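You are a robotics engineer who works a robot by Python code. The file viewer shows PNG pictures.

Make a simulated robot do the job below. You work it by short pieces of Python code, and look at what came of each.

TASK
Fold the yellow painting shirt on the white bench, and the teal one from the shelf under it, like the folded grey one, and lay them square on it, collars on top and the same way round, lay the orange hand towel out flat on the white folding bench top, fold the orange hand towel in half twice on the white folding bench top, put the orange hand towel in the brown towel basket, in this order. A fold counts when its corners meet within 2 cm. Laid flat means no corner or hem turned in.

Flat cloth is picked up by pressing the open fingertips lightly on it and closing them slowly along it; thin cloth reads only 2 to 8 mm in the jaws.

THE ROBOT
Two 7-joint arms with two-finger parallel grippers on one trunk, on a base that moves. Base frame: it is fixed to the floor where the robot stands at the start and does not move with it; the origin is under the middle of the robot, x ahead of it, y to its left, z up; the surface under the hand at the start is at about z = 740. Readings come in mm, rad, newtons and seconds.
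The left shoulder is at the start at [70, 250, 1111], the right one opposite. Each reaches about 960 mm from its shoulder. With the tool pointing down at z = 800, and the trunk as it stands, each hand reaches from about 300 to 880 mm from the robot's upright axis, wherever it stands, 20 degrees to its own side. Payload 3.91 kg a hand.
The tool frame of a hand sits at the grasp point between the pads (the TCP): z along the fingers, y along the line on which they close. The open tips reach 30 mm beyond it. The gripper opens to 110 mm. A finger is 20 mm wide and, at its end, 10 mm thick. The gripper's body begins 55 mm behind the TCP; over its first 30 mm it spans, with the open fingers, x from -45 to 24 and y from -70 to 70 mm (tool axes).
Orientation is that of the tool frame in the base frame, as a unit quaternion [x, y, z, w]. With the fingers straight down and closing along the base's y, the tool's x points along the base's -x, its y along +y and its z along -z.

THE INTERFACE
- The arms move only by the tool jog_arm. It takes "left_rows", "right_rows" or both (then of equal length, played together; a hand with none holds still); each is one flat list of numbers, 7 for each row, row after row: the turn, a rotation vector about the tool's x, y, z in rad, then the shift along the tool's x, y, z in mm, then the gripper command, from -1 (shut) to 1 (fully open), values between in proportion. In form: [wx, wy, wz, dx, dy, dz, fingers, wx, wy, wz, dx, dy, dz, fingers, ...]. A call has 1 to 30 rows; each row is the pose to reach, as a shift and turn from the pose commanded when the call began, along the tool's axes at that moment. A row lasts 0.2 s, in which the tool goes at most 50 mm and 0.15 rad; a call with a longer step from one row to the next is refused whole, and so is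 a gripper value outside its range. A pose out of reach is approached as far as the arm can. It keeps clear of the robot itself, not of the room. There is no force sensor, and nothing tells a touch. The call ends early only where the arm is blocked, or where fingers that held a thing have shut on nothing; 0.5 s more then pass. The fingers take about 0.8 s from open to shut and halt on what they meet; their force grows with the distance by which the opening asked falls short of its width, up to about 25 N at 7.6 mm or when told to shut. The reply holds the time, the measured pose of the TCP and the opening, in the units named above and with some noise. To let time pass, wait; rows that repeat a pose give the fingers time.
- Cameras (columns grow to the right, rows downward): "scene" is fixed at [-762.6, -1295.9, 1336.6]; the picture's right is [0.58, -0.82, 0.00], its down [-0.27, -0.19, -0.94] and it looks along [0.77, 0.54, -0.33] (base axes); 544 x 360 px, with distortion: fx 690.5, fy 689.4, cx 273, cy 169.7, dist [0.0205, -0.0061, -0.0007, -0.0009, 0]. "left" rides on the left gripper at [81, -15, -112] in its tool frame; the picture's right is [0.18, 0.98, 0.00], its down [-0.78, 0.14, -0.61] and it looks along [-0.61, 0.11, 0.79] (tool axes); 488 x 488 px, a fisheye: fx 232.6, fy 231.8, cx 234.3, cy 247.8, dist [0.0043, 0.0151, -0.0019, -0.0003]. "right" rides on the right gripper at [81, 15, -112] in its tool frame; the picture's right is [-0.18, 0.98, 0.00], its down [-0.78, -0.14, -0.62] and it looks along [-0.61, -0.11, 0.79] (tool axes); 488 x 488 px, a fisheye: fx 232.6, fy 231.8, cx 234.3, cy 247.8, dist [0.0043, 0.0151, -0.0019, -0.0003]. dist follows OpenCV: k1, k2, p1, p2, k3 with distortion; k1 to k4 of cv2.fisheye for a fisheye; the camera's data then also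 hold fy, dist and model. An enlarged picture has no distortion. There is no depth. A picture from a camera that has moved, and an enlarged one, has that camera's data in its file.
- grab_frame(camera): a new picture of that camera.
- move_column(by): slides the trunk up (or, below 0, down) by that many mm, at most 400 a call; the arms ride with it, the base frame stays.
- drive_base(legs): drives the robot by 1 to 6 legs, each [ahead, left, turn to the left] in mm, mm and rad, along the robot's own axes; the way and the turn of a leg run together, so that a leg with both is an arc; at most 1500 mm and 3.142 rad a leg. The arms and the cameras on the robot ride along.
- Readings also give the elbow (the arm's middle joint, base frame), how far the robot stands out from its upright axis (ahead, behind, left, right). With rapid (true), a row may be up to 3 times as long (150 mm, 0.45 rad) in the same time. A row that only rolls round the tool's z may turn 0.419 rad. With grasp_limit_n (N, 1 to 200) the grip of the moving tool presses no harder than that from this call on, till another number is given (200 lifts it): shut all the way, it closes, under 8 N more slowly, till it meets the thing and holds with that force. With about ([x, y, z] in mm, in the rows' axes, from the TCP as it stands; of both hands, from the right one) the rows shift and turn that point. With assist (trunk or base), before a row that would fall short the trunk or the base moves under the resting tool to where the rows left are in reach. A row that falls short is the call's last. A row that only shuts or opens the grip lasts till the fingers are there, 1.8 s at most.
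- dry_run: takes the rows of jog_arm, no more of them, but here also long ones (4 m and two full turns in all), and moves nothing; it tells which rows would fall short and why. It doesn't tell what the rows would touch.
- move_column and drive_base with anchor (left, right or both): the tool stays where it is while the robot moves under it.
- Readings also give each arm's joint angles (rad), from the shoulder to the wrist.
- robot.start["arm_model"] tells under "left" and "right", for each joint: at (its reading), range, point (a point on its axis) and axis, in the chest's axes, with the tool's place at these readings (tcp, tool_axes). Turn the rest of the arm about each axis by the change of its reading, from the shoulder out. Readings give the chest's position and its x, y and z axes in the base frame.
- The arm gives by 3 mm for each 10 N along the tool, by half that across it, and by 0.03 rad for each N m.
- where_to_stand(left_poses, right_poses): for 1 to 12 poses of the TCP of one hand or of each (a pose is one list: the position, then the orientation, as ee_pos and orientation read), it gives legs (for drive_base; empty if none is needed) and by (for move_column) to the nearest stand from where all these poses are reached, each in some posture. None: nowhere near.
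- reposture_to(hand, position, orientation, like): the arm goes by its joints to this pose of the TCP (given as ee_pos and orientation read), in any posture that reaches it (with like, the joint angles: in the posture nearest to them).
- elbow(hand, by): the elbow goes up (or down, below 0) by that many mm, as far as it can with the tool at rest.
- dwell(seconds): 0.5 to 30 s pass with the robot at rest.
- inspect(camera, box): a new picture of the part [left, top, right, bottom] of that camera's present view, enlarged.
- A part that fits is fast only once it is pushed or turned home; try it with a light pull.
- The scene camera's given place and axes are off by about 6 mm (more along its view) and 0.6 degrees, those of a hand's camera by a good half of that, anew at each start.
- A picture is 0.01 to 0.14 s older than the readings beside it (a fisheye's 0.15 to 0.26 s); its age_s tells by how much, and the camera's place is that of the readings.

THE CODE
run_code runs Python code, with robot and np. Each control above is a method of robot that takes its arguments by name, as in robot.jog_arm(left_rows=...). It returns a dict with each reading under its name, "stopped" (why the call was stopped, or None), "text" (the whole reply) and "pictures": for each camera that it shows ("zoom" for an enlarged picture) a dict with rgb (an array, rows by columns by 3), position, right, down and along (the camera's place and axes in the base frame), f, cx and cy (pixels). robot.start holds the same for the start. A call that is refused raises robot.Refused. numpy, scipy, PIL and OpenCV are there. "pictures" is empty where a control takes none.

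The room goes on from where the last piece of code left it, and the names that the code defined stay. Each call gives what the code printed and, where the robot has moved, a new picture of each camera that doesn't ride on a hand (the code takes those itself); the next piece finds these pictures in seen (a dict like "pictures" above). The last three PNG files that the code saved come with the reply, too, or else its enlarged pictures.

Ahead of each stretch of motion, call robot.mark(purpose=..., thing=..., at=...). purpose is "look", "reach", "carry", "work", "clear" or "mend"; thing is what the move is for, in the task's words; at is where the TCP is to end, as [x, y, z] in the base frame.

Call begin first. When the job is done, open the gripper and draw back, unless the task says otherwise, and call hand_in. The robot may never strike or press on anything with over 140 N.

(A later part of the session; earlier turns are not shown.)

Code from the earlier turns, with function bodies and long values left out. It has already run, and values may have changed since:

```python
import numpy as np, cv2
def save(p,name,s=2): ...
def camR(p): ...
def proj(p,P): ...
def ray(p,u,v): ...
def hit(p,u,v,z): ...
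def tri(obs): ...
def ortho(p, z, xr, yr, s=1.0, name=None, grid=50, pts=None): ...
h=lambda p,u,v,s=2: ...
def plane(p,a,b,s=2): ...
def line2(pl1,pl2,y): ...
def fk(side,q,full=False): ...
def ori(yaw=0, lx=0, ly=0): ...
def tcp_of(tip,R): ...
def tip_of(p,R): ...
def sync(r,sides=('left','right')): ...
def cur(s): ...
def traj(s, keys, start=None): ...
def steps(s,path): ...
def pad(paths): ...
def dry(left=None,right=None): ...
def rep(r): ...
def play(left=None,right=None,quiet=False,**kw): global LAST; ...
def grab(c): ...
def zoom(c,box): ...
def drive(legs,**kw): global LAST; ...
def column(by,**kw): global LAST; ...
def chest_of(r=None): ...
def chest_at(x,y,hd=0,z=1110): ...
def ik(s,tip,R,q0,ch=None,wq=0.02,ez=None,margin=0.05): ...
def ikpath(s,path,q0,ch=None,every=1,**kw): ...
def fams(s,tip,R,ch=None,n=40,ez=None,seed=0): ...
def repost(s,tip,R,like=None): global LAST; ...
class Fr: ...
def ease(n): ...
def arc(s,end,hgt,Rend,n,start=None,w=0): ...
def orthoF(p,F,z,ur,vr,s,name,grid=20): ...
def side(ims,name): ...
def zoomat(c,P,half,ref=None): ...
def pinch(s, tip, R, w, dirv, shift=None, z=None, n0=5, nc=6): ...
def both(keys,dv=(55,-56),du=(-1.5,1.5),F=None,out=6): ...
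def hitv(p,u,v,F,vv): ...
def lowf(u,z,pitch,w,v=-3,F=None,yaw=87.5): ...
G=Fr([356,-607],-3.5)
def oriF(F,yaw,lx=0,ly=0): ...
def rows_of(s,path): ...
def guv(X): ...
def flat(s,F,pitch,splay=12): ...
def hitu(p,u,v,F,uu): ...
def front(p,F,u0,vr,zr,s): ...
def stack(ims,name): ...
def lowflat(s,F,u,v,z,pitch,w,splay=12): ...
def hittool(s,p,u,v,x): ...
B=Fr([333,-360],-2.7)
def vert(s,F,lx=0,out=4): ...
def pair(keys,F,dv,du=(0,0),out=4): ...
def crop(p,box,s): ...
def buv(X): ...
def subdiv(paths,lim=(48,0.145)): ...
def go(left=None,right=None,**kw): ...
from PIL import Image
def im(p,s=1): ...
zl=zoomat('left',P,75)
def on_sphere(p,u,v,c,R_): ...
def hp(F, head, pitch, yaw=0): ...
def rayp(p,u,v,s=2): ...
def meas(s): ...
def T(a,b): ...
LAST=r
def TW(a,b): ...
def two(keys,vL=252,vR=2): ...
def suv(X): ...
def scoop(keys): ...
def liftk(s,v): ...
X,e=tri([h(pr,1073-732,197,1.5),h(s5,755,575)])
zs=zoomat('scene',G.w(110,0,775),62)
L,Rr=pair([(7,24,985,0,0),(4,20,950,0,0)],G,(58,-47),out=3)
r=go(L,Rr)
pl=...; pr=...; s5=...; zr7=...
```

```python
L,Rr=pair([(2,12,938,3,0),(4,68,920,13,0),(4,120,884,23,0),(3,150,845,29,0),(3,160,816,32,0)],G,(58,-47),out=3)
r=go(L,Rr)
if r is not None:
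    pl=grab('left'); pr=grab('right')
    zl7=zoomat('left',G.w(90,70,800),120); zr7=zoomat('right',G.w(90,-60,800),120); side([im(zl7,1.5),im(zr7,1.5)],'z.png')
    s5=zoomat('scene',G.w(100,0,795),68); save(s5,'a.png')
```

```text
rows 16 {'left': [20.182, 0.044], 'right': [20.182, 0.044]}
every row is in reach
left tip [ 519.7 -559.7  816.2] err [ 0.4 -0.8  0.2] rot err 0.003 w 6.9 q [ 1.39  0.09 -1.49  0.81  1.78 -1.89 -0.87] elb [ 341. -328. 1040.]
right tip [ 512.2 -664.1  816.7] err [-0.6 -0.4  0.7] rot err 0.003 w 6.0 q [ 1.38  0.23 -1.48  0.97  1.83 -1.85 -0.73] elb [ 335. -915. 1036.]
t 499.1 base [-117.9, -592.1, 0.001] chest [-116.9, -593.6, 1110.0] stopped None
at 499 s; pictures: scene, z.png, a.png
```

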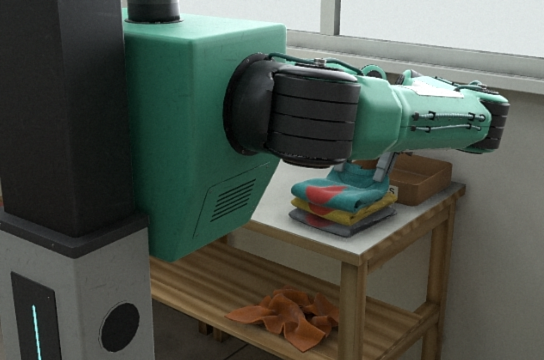

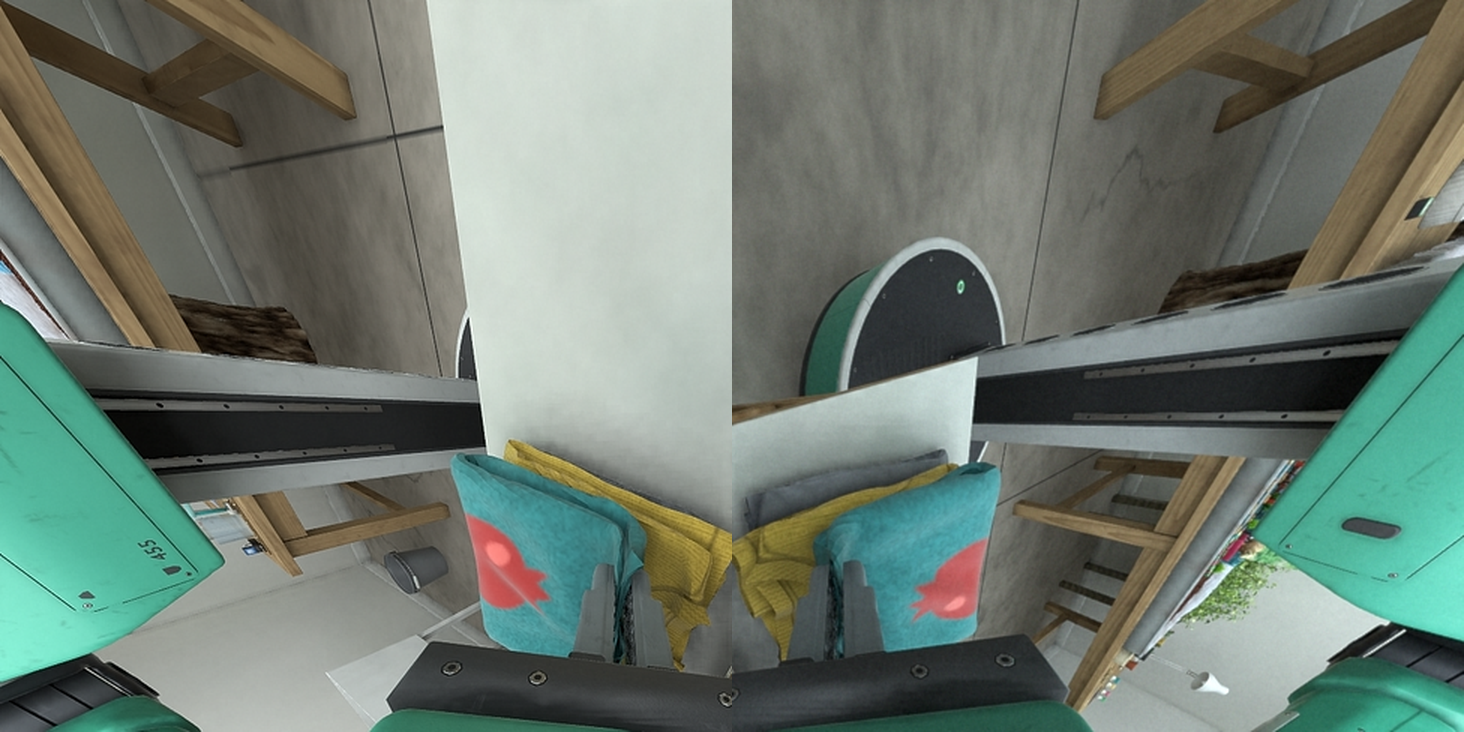

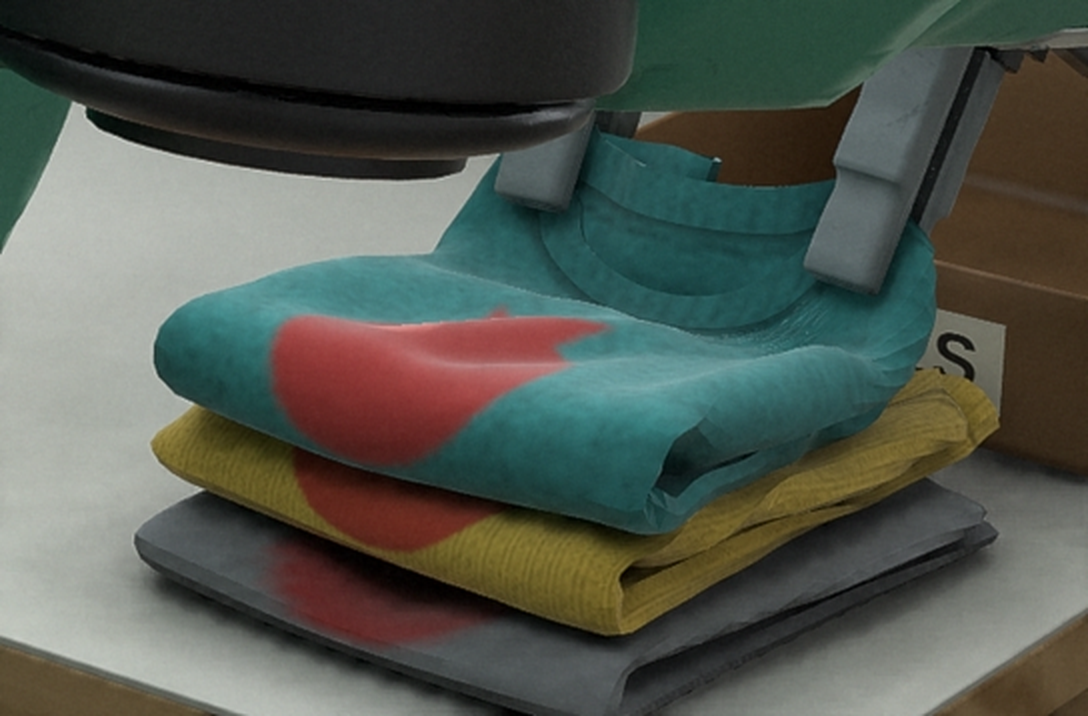

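```python
for nm,a in dict(tealL=[h(zl7,453,458,1.5),h(s5,155,355)],yellowL=[h(zl7,511,441,1.5),h(s5,150,443)],
                 tealR=[h(zr7,996-732,466,1.5),h(s5,655,490)],yellowR=[h(zr7,958-732,464,1.5),h(s5,622,590)],greyR=[h(zr7,945-732,452,1.5),h(s5,625,680)]).items():
    X,e=tri(a); print(nm,guv(X),e)
```

```text
tealL [ 15.  76. 806.] [6.9, 6.9]
yellowL [ 32.  89. 770.] [5.7, 5.7]
tealR [ 28. -75. 804.] [6.6, 6.6]
yellowR [ 26. -70. 773.] [3.4, 3.4]
greyR [ 19. -76. 752.] [4.2, 4.2]
at 499 s; pictures: none, as the robot has not moved
```

```python
robot.mark(purpose='clear',thing='folded teal shirt',at=list(map(float,G.w(150,4,930).round())))
L,Rr=pair([(2,164,820,28,36),(5,214,824,4,40),(3,212,865,0,40),(4,150,905,-4,40)],G,(58,-47),out=3)
r=go(L,Rr)
if r is not None:
    pl=grab('left'); pr=grab('right')
    orthoF(pl,G,805,(-40,280),(-10,130),2.8,'ol.png'); orthoF(pr,G,805,(-40,280),(-130,10),2.8,'or.png')
    side([Image.open('ol.png'),Image.open('or.png')],'o.png'); side([im(pl,1.5),im(pr,1.5)],'lr.png')
    s5=zoomat('scene',G.w(100,0,795),68); save(s5,'a.png')
```

```text
rows 14 {'left': [25.351, 0.084], 'right': [25.351, 0.084]}
every row is in reach
left tip [ 509.7 -558.6  904.5] err [ 0.4 -0.3 -0.5] rot err 0.005 w 40.2 q [ 1.54  0.37 -1.49  1.54  1.5  -1.56 -0.46] elb [ 326. -214. 1102.]
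right tip [ 502.4 -663.6  905.4] err [-0.5 -0.6  0.4] rot err 0.004 w 39.0 q [ 1.54  0.47 -1.49  1.62  1.5  -1.57 -0.35] elb [  315. -1004.  1102.]
t 502.4 base [-117.9, -592.1, 0.001] chest [-117.2, -593.5, 1110.9] stopped None
at 502 s; pictures: scene, o.png, lr.png, a.png
```

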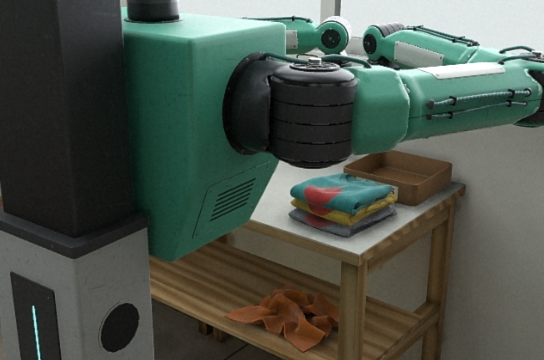

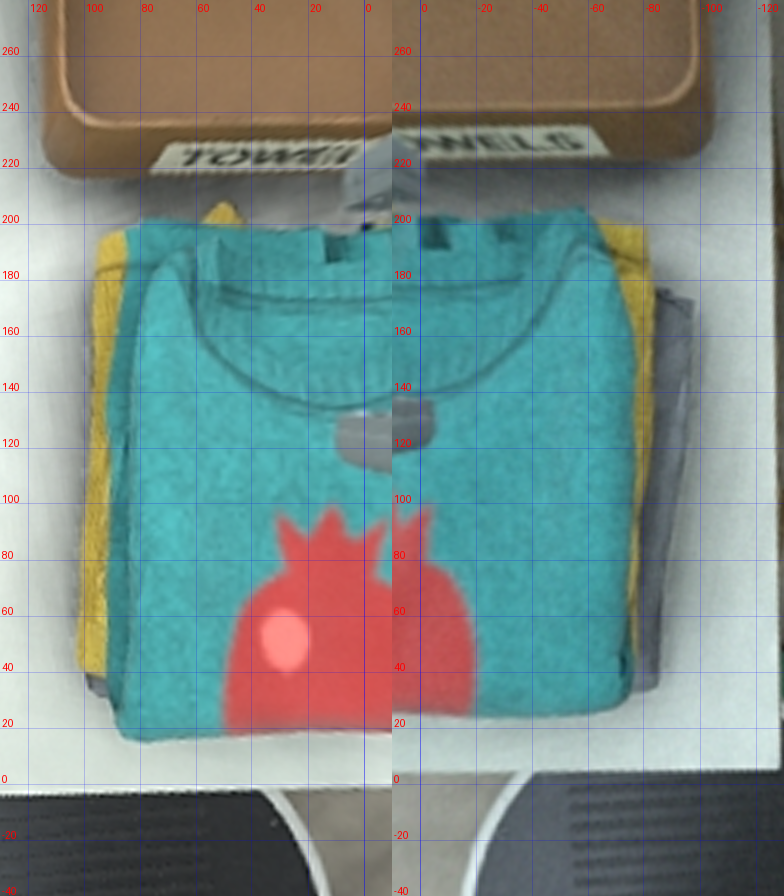

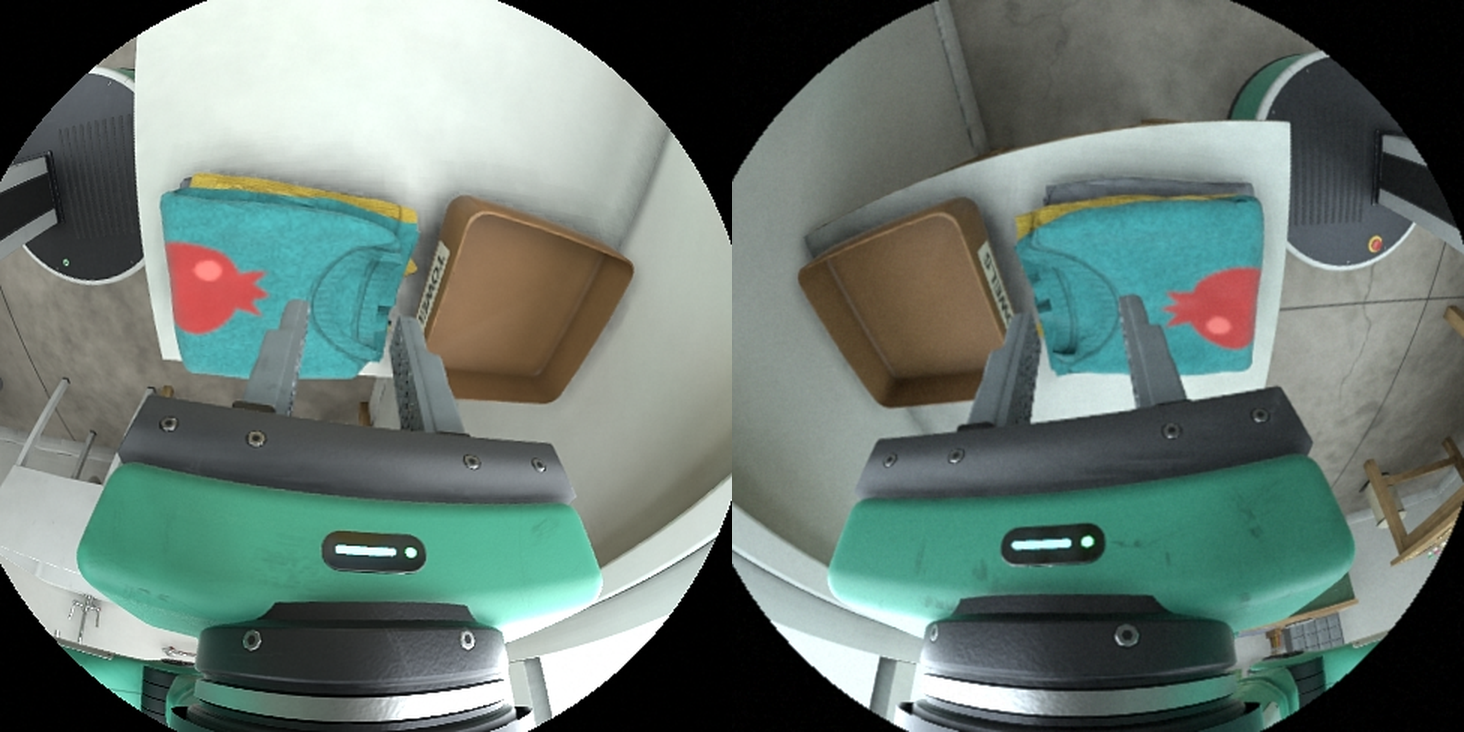

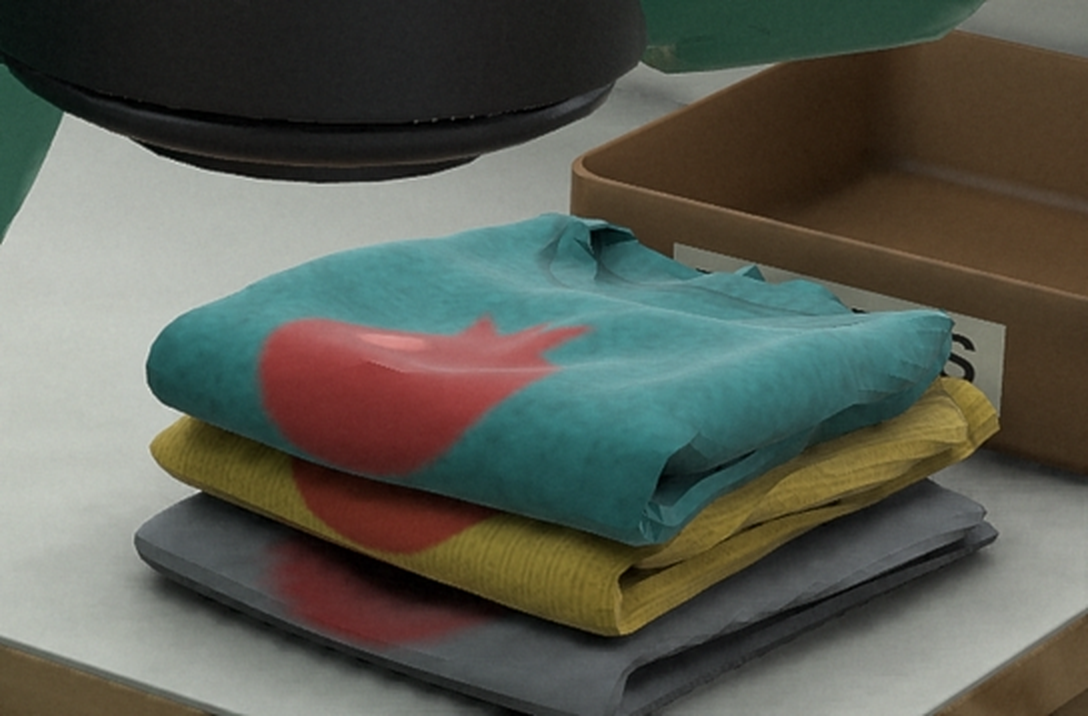

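```python
robot.mark(purpose='reach',thing='orange hand towel',at=list(map(float,B.w(20,-105,470).round())))
r=drive([[-135,125,0]])
print(buv(cur('left')[0]),buv(cur('right')[0]))
L=traj('left',[(5,B.w(-80,-20,870),flat('left',B,75,4),50),(8,B.w(-75,20,640),flat('left',B,45,6),60)])
Rr=traj('right',[(5,B.w(-80,-200,870),flat('right',B,75,4),50),(8,B.w(-75,-228,640),flat('right',B,45,6),60)])
o=ikpath('left',L,np.array(LAST['left_joint angles']),every=4); o=ikpath('right',Rr,np.array(LAST['right_joint angles']),every=4)
r=go(L,Rr)
if r is not None:
    pl=grab('left'); pr=grab('right'); side([im(pl,1.5),im(pr,1.5)],'lr.png')
    P=B.w(150,-100,460)
    tl=zoomat('left',P,110); tr_=zoomat('right',P,110); save(tl,'zl.png'); save(tr_,'zr.png')
```

```text
left tip [ 373.4 -433.   904.5] err [0. 0. 0.] rot err 0.000 w 40.2 q [ 1.54  0.37 -1.49  1.54  1.5  -1.56 -0.47] elb [ 189.  -89. 1102.]
right tip [ 366.2 -538.3  905.2] err [0. 0. 0.] rot err 0.000 w 39.0 q [ 1.54  0.47 -1.49  1.62  1.5  -1.57 -0.35] elb [ 179. -879. 1102.]
t 504.5 base [-252.8, -466.3, 0.003] chest [-253.4, -469.1, 1110.9] stopped None
[ 44. -71. 905.] [  42. -177.  905.]
0 [ 361. -428.  903.] [ 1.54  0.4  -1.5   1.61  1.47 -1.54 -0.43] e 0.0 0.000 elb [ 188.  -79. 1100.] wr [ 338. -417. 1121.]
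4 [ 252. -376.  870.] [ 1.5   0.61 -1.57  2.11  1.24 -1.52 -0.18] e 0.0 0.000 elb [ 149.   -2. 1086.] wr [ 196. -370. 1083.]
8 [ 256. -349.  744.] [ 1.27  0.7  -1.77  2.17  0.61 -1.32 -0.06] e 0.0 0.000 elb [ 113.   27. 1010.] wr [ 147. -334.  935.]
12 [ 259. -336.  640.] [ 1.01  0.7  -1.89  2.03 -0.   -1.19  0.13] e 0.0 0.000 elb [ 77.  28. 937.] wr [ 105. -313.  796.]
0 [ 353. -540.  903.] [ 1.54  0.49 -1.5   1.69  1.46 -1.55 -0.33] e 0.0 0.000 elb [ 178. -885. 1101.] wr [ 330. -548. 1122.]
4 [ 244. -556.  870.] [ 1.5   0.61 -1.57  2.14  1.23 -1.55 -0.05] e 0.0 0.000 elb [ 155. -926. 1087.] wr [ 187. -557. 1083.]
8 [ 246. -574.  744.] [ 1.28  0.65 -1.8   2.18  0.61 -1.41  0.09] e 0.0 0.000 elb [ 131. -941. 1012.] wr [ 136. -578.  935.]
12 [ 247. -584.  640.] [ 1.05  0.63 -1.96  2.04  0.02 -1.33  0.27] e 0.0 0.000 elb [ 102. -935.  938.] wr [  92. -593.  796.]
rows 13 {'left': [41.814, 0.066], 'right': [41.574, 0.066]}
every row is in reach
left tip [ 258.7 -335.7  640.1] err [-0.3  0.8  0.1] rot err 0.003 w 60.3 q [ 1.02  0.71 -1.89  2.04 -0.01 -1.19  0.14] elb [ 74.  28. 939.]
right tip [ 246.7 -584.2  640.4] err [-0.7  0.   0.4] rot err 0.004 w 59.1 q [ 1.06  0.62 -1.97  2.04  0.02 -1.34  0.28] elb [ 103. -934.  940.]
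t 507.5 base [-252.7, -466.4, 0.003] chest [-255.0, -468.6, 1110.9] stopped None
at 507 s; pictures: scene, lr.png, zl.png, zr.png
```

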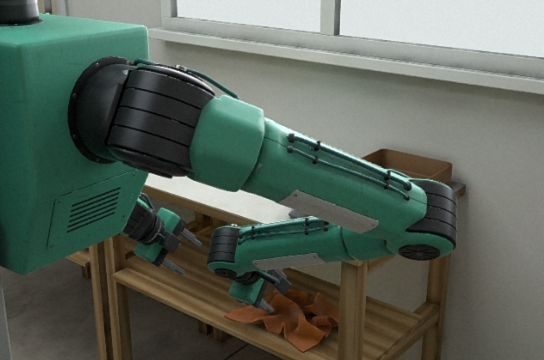

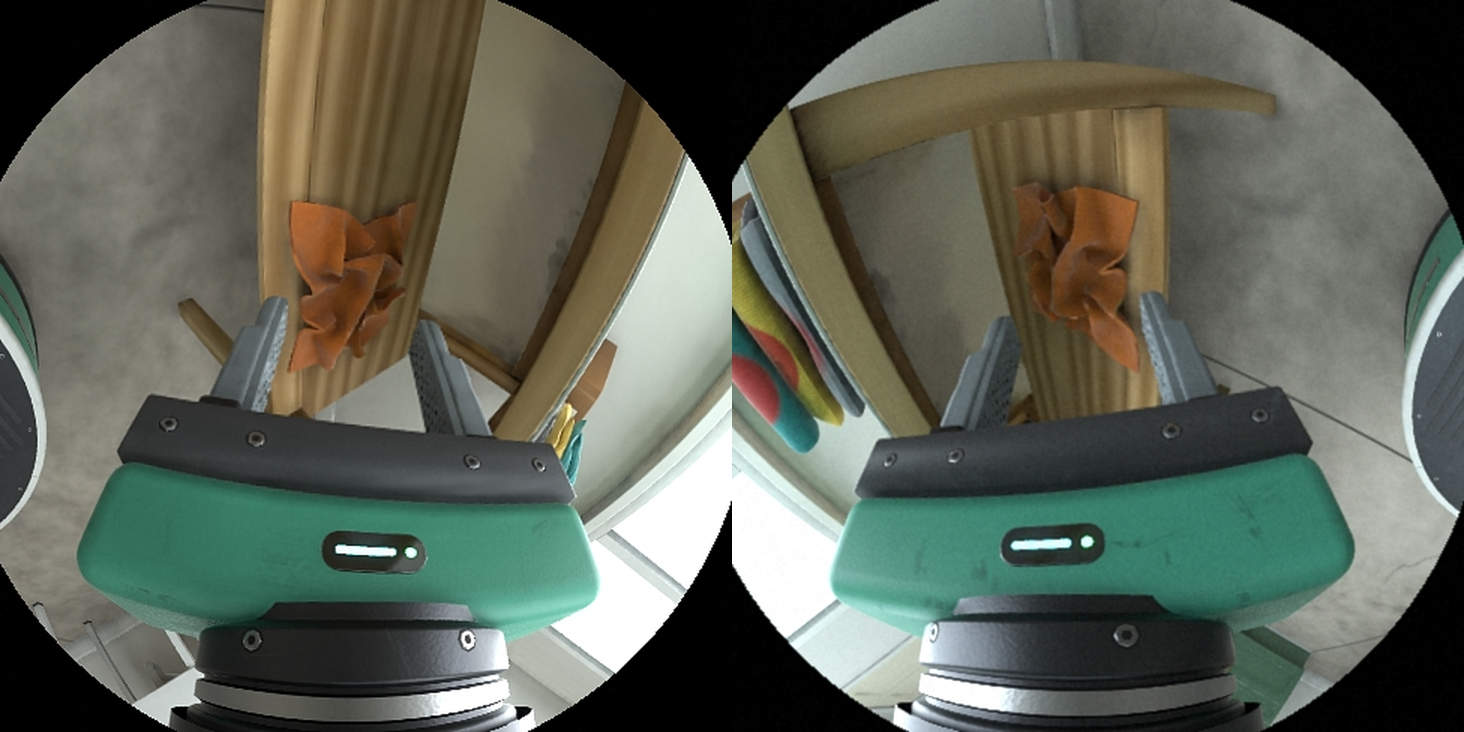

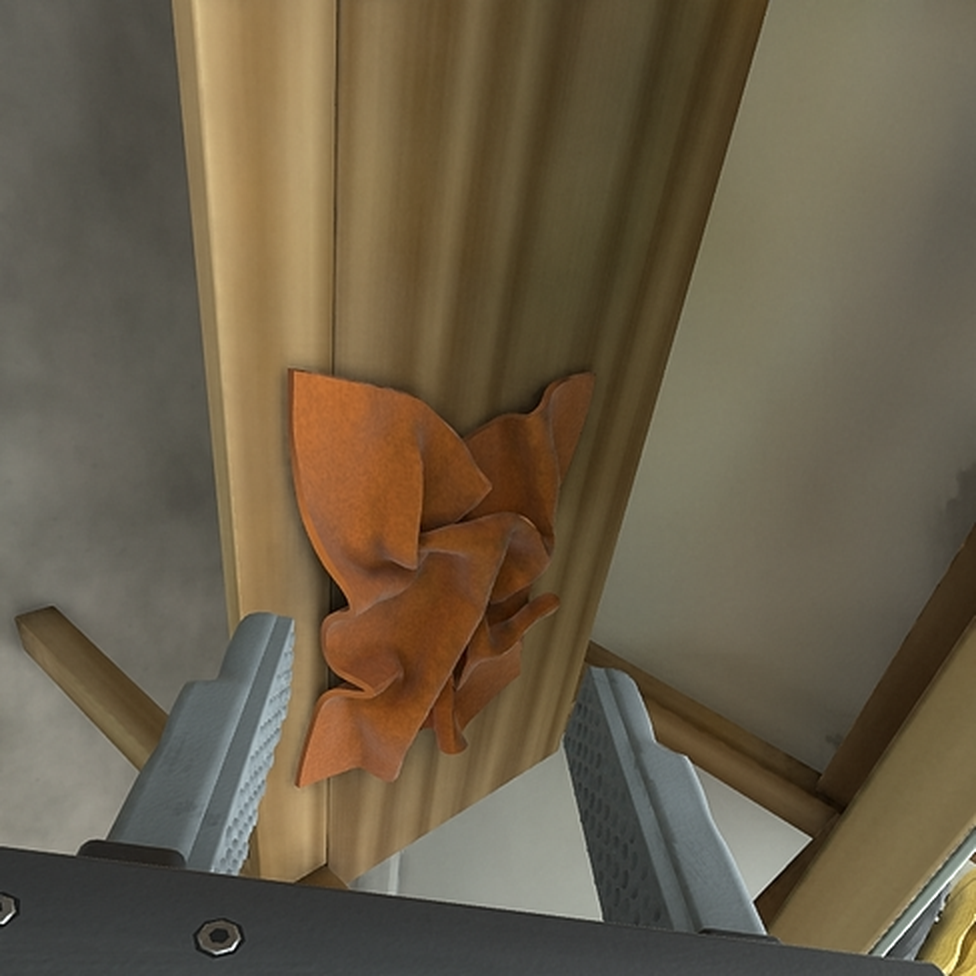

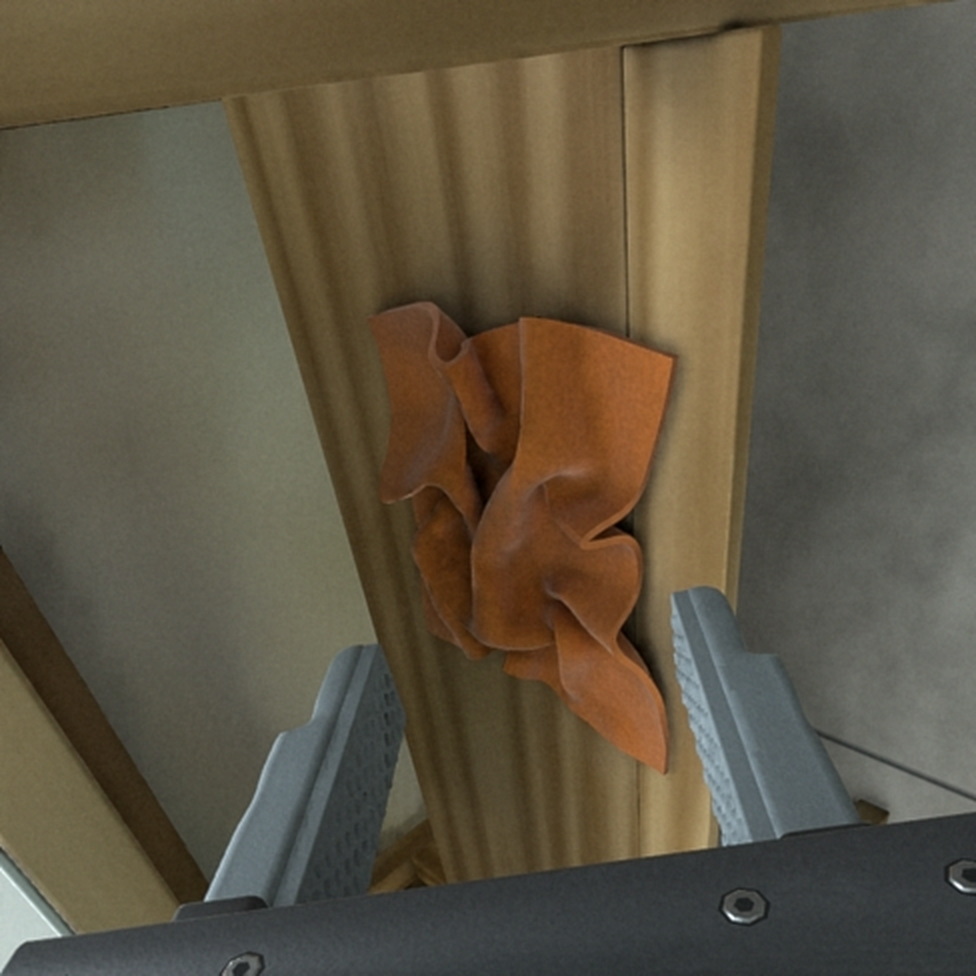

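```python
for nm,o in dict(c1=[h(tl,294,371),h(tr_,665,772)],c2=[h(tl,301,786),h(tr_,671,357)],pk=[h(tl,375,691),h(tr_,583,541)],c1b=[h(tl,294,371),h(zl,300,937)]).items():
    X,e=tri(o); print(nm,buv(X),e)
a=zoomat('left',B.w(40,10,445),45); b=zoomat('right',B.w(40,-220,445),45)
orthoF(a,B,447,(-30,130),(-90,70),4,'ol.png',grid=10); orthoF(b,B,447,(-30,130),(-300,-140),4,'or.png',grid=10)
side([Image.open('ol.png'),Image.open('or.png')],'o.png'); side([im(a,1.5),im(b,1.5)],'z.png')
```

```text
c1 [ 45.  17. 437.] [3.6, 3.6]
c2 [  43. -225.  438.] [2.8, 2.8]
pk [  74. -146.  469.] [2.5, 2.5]
c1b [ 36.  20. 442.] [1.1, 1.1]
at 507 s; pictures: or.png, o.png, z.png
```

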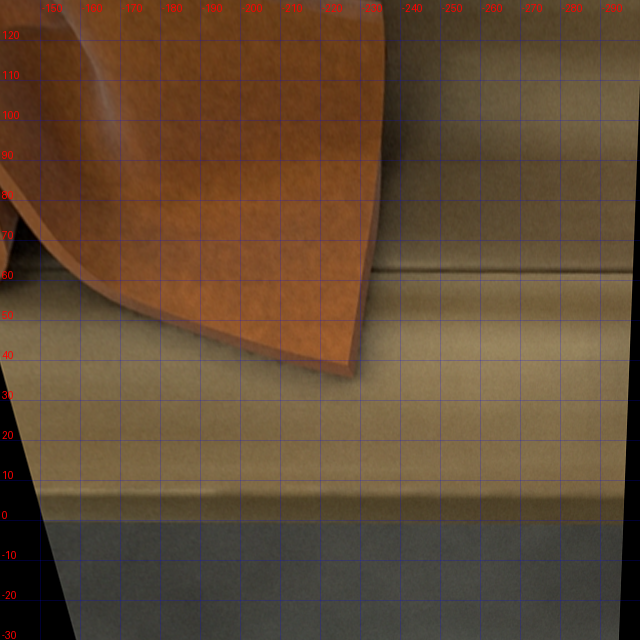

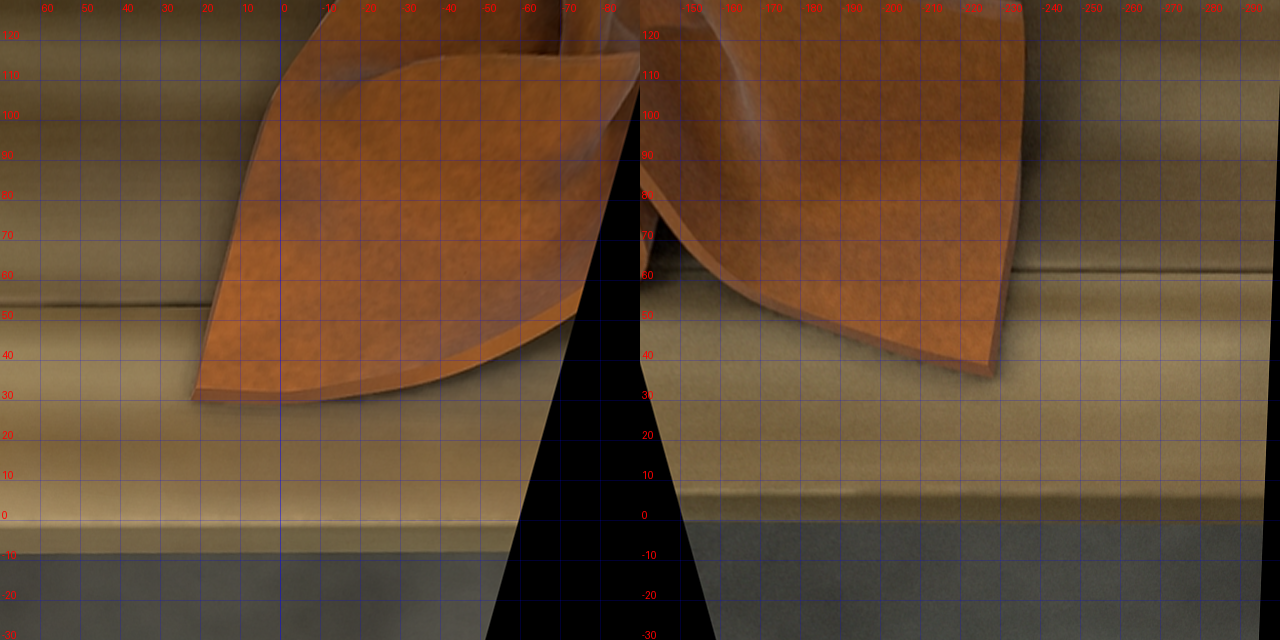

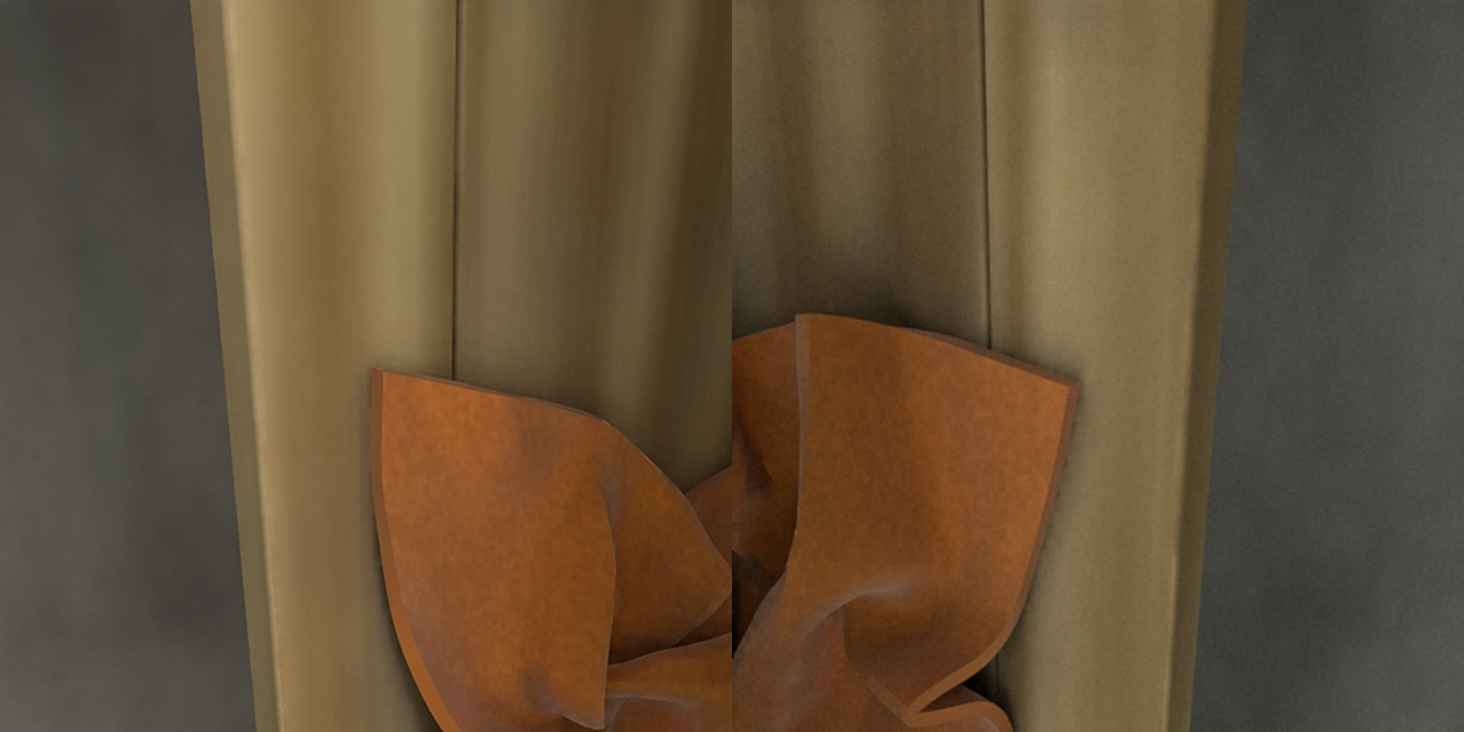

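```python
SP={'left':4,'right':-11}
def upflat(s,u,v,z,pitch,w):
    R=flat(s,B,pitch,SP[s]); y=R.apply([0,1,0]); y=y if y[2]>0 else -y
    return B.w(u,v,z)-y*w/2,R,w
L=traj('left',[(7,)+upflat('left',-20,0,510,40,90),(4,)+upflat('left',54,0,462,40,90)])
Rr=traj('right',[(7,)+upflat('right',-15,-203,510,40,90),(4,)+upflat('right',62,-214,462,40,90)])
o=ikpath('left',L,np.array(LAST['left_joint angles']),every=10); o=ikpath('right',Rr,np.array(LAST['right_joint angles']),every=10)
d=dry(L,Rr)
```

```text
0 [ 260. -337.  633.] [ 1.    0.69 -1.89  2.01 -0.03 -1.19  0.15] e 0.0 0.000 elb [ 76.  25. 932.] wr [ 104. -314.  786.]
10 [ 358. -359.  428.] [ 0.78  0.33 -1.89  1.12 -0.31 -0.77  0.44] e 0.0 0.000 elb [  75. -105.  831.] wr [ 191. -340.  569.]
0 [ 248. -583.  633.] [ 1.04  0.6  -1.96  2.01  0.01 -1.36  0.31] e 0.0 0.000 elb [ 103. -925.  932.] wr [  91. -585.  786.]
10 [ 357. -570.  428.] [ 0.78  0.2  -1.91  1.04 -0.09 -1.06  0.56] e 0.0 0.000 elb [  87. -775.  825.] wr [ 193. -530.  569.]
rows 11 {'left': [32.302, 0.013], 'right': [33.01, 0.044]}
every row is in reach
at 507 s; pictures: scene
```

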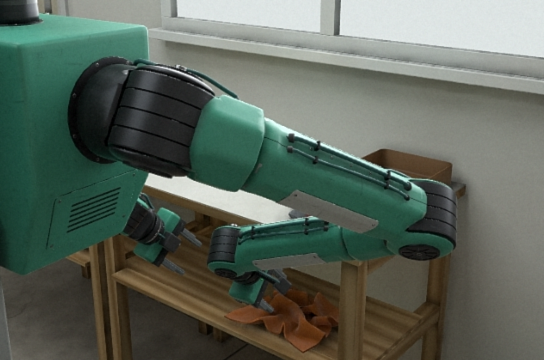

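```python
r=go(L,Rr)
if r is not None:
    a=zoomat('left',B.w(35,0,447),75); b=zoomat('right',B.w(40,-214,447),75)
    side([im(a,1.5),im(b,1.5)],'z.png')
    for s,p in (('left',a),('right',b)):
        tip,R,w=meas(s); y=R.apply([0,1,0]); sg=1 if y[2]>0 else -1
        print(s,[ (buv(tip+R.apply([sx,sg*w/2,0])),np.round(np.array(proj(p,tip+R.apply([sx,sg*w/2,0])))*1.5)) for sx in (10,-10)])
    s5=zoomat('scene',B.w(40,-100,450),70); save(s5,'a.png')
```

```text
rows 11 {'left': [32.302, 0.013], 'right': [33.01, 0.044]}
every row is in reach
left tip [ 357.3 -358.8  428. ] err [-0.9  0.3  0.5] rot err 0.007 w 90.3 q [ 0.78  0.34 -1.89  1.14 -0.31 -0.78  0.44] elb [  74. -102.  833.]
right tip [ 356.9 -569.1  428. ] err [0.1 0.7 0.5] rot err 0.002 w 90.3 q [ 0.78  0.2  -1.91  1.06 -0.09 -1.07  0.56] elb [  87. -779.  825.]
t 510.2 base [-252.7, -466.4, 0.003] chest [-254.8, -468.6, 1110.2] stopped None
left [(array([ 54.,  11., 462.]), array([499., 334.])), (array([ 53.,  -9., 463.]), array([459., 434.]))]
right [(array([  60., -223.,  463.]), array([231., 367.])), (array([  64., -203.,  463.]), array([272., 467.]))]
at 510 s; pictures: scene, z.png, a.png
```

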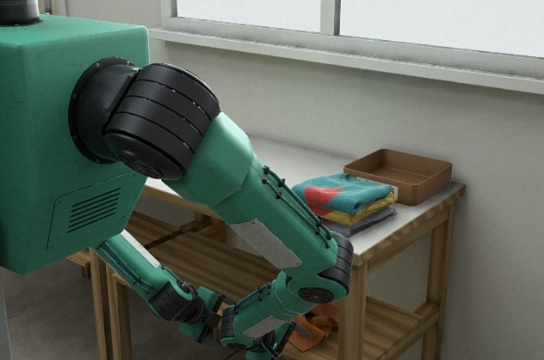

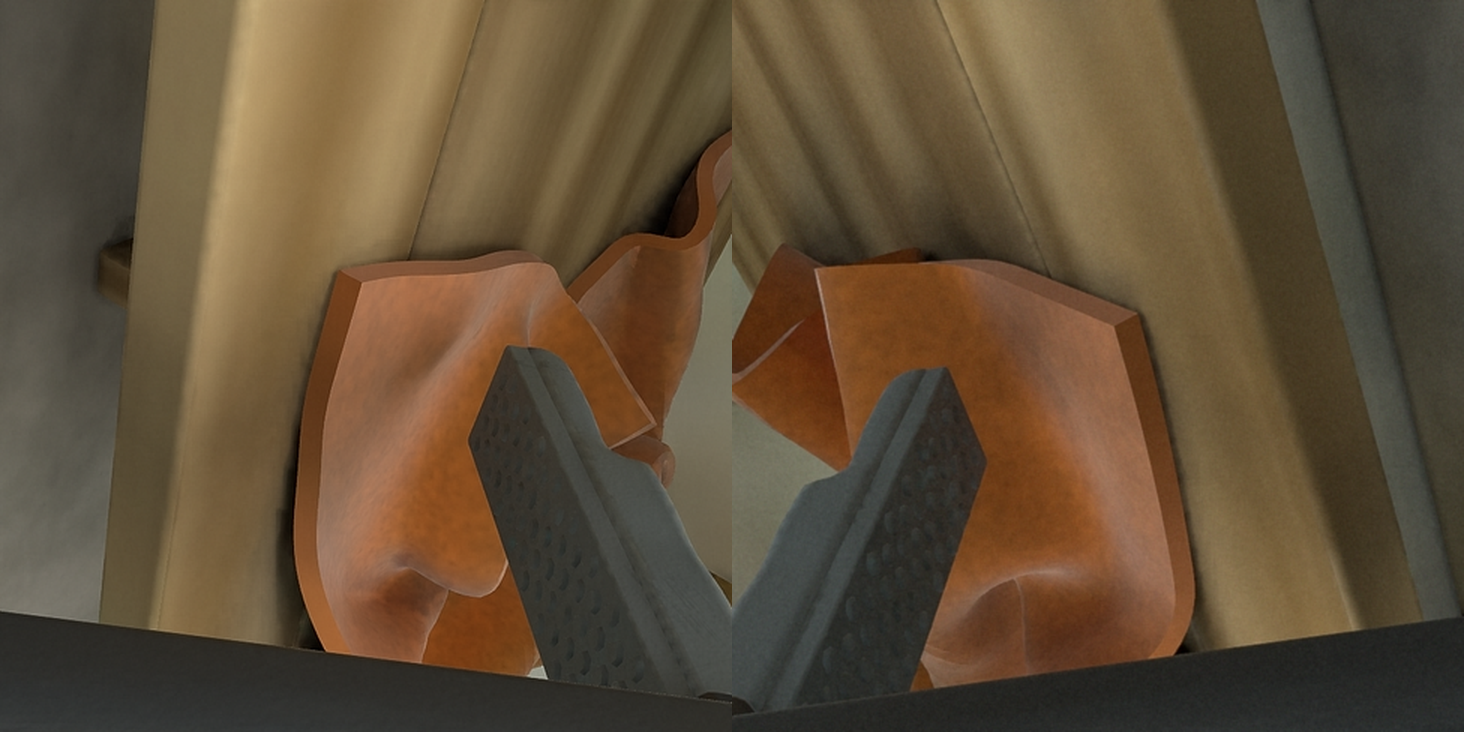

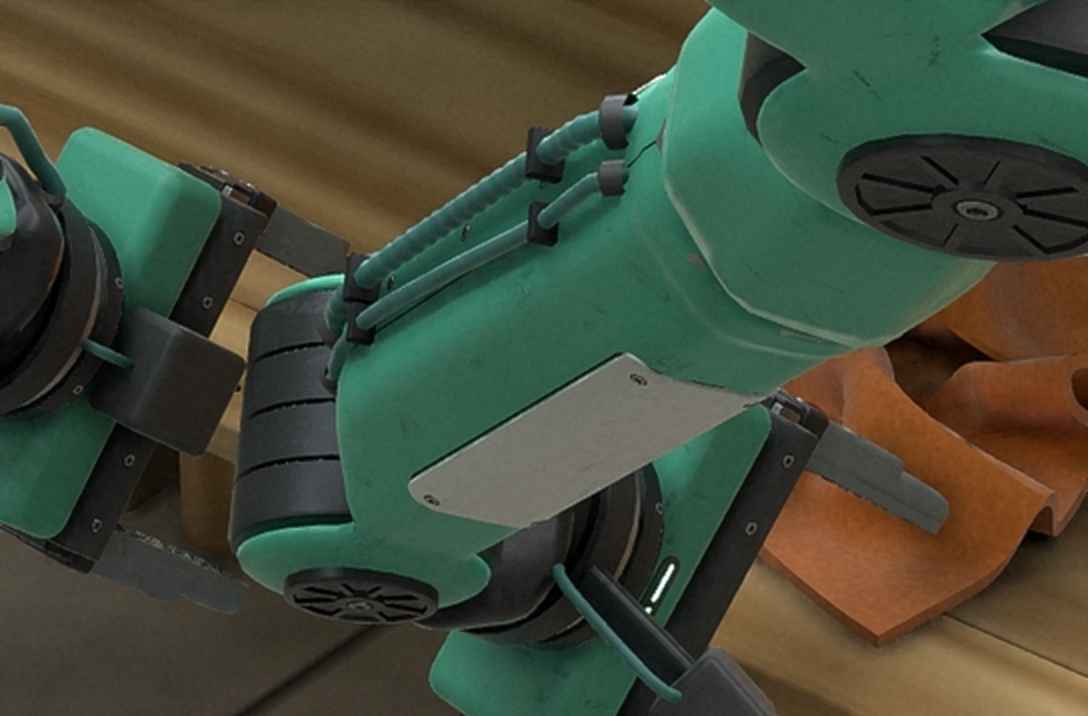

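```python
X,e=tri([h(a,360-9,281-9,1.5),h(tl,294-8,371-8)]); print('L',buv(X),e); zL=X[2]
X2,e=tri([h(b,384+16,325+2,1.5),h(tr_,671+15,357+2)]); print('R',buv(X2),e); zR=X2[2]
for z in (440,444,448):
    print(z,'L corner',buv(hit(a,351/1.5,272/1.5,z)),'edge',buv(hit(a,(208-9)/1.5,(200-9)/1.5,z-4.5)),buv(hit(a,(158-9)/1.5,(600-9)/1.5,z-4.5)),
          '| R corner',buv(hit(b,400/1.5,327/1.5,z)),'edge',buv(hit(b,(1215-732+16)/1.5,202/1.5,z-4.5)),buv(hit(b,(1342-732+16)/1.5,602/1.5,z-4.5)))
```

```text
L [ 29.  24. 447.] [0.7, 0.7]
R [  34. -225.  445.] [1.2, 1.2]
440 L corner [ 42.  15. 440.] edge [  6.  37. 436.] [  7. -38. 436.] | R corner [  44. -221.  440.] edge [  13. -239.  436.] [  12. -175.  436.]
444 L corner [ 34.  20. 444.] edge [  1.  40. 440.] [  2. -31. 440.] | R corner [  35. -224.  444.] edge [   7. -240.  440.] [   6. -180.  440.]
448 L corner [ 27.  24. 448.] edge [ -4.  43. 444.] [ -3. -24. 444.] | R corner [  27. -226.  448.] edge [   0. -242.  444.] [  -0. -185.  444.]
at 510 s; pictures: none, as the robot has not moved
```

```python
L=traj('left',[(2,)+upflat('left',54,3,443.5,40,90)])
Rr=traj('right',[(2,)+upflat('right',59,-212,443,40,90)])
r=go(L,Rr)
eL=meas('left')[0][2]-cur('left')[0][2]; eR=meas('right')[0][2]-cur('right')[0][2]; print(eL,eR)
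if 0.8<eL<5 and 0.8<eR<5:
    L=traj('left',[(5,)+upflat('left',3,6,443.5+eL-2,40,80)])
    Rr=traj('right',[(5,)+upflat('right',7,-212,443+eR-2,40,80)])
    r=go(L,Rr)
a=zoomat('left',B.w(5,0,447),75); b=zoomat('right',B.w(10,-214,447),75); side([im(a,1.5),im(b,1.5)],'z.png')
```

```text
rows 2 {'left': [9.371, 0.0], 'right': [9.67, 0.0]}
every row is in reach
left tip [ 357.6 -356.7  410.3] err [-0.8 -0.5  1.2] rot err 0.006 w 90.6 q [ 0.74  0.31 -1.88  1.06 -0.36 -0.74  0.48] elb [  68. -113.  823.]
right tip [ 355.1 -567.7  410.5] err [1.2 0.  2. ] rot err 0.009 w 90.9 q [ 0.75  0.17 -1.91  0.97 -0.12 -1.03  0.58] elb [  79. -765.  815.]
t 511.0 base [-252.7, -466.4, 0.003] chest [-255.3, -468.8, 1110.4] stopped None
1.2401736712906768 1.9847609180901031
rows 5 {'left': [14.2, 0.0], 'right': [14.503, 0.0]}
every row is in reach
left tip [ 310.3 -351.5  413.7] err [-0.4 -0.3  1.6] rot err 0.010 w 80.4 q [ 0.71  0.38 -1.9   1.21 -0.41 -0.85  0.49] elb [ 53. -89. 821.]
right tip [ 306.9 -565.7  414.2] err [1.9 0.3 1.9] rot err 0.009 w 80.7 q [ 0.72  0.22 -1.94  1.12 -0.16 -1.15  0.61] elb [  69. -784.  811.]
t 512.3 base [-252.7, -466.4, 0.003] chest [-255.7, -468.6, 1111.5] stopped None
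at 512 s; pictures: scene, z.png
```

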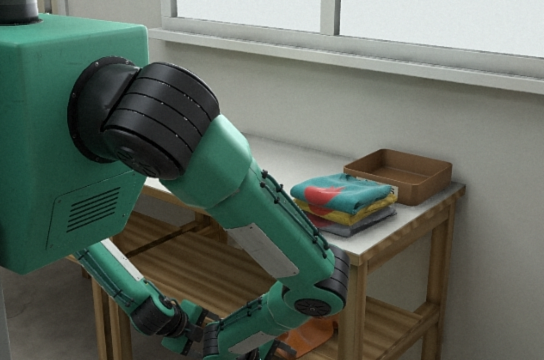

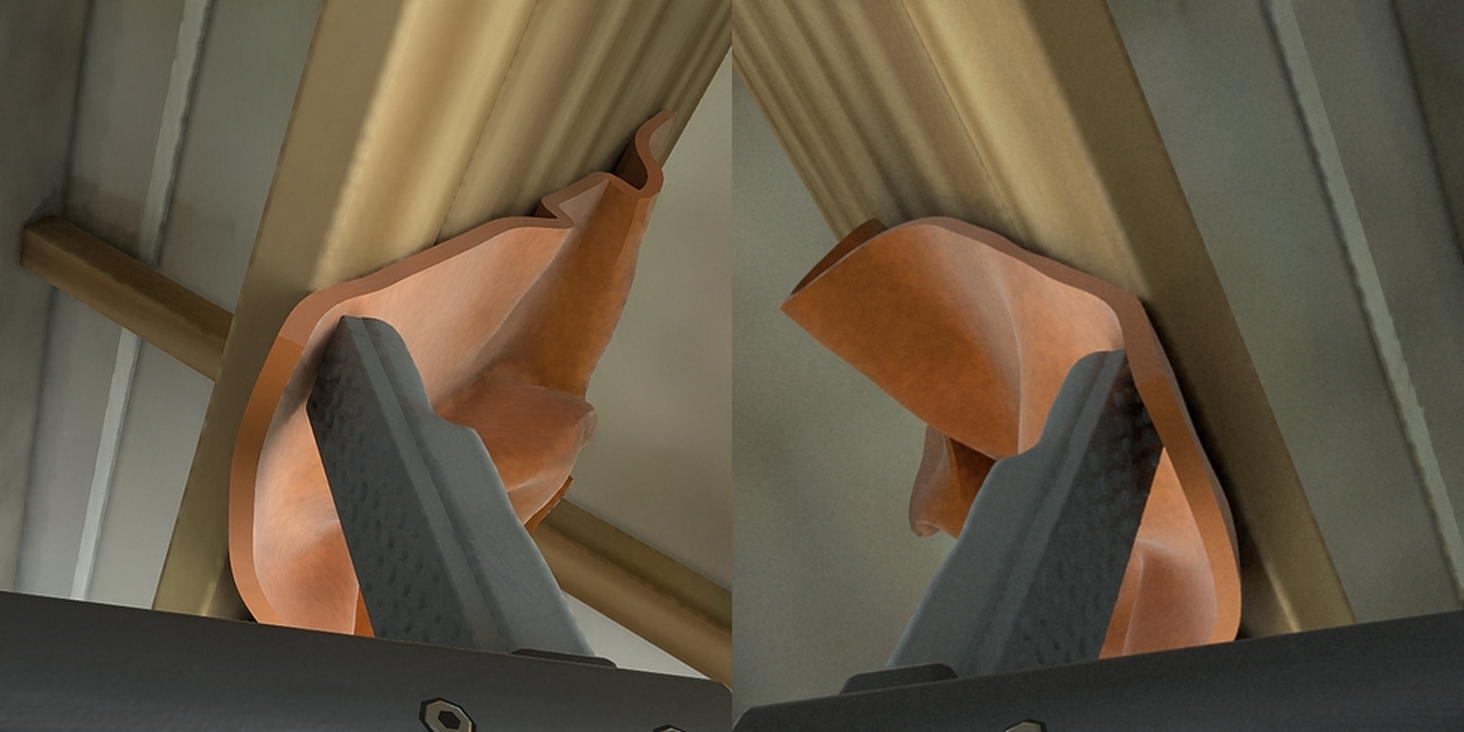

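```python
L=traj('left',[(5,)+upflat('left',2,6,444,36,18),(2,)+upflat('left',-1,6,447,34,5)])
Rr=traj('right',[(5,)+upflat('right',6,-212,444.5,36,18),(2,)+upflat('right',3,-212,447.5,34,5)])
for P_ in (L,Rr): P_[-1]=(P_[-1][0],P_[-1][1],0); P_.append(P_[-1])
r=go(L,Rr)
a=zoomat('left',B.w(0,0,447),70); b=zoomat('right',B.w(5,-214,447),70); side([im(a,1.5),im(b,1.5)],'z.png')
```

```text
rows 8 {'left': [7.941, 0.017], 'right': [7.994, 0.017]}
every row is in reach
left tip [ 330.  -353.8  445.2] err [-0.9 -0.   0.2] rot err 0.005 w 0.0 q [ 0.73  0.4  -1.87  1.25 -0.5  -0.9   0.51] elb [ 55. -81. 826.]
right tip [ 324.3 -570.9  446.2] err [-0.4  0.7  0.8] rot err 0.006 w 3.3 q [ 0.75  0.24 -1.93  1.18 -0.23 -1.23  0.62] elb [  76. -794.  819.]
t 514.2 base [-252.6, -466.4, 0.003] chest [-255.2, -468.6, 1111.5] stopped None
at 514 s; pictures: scene, z.png
```

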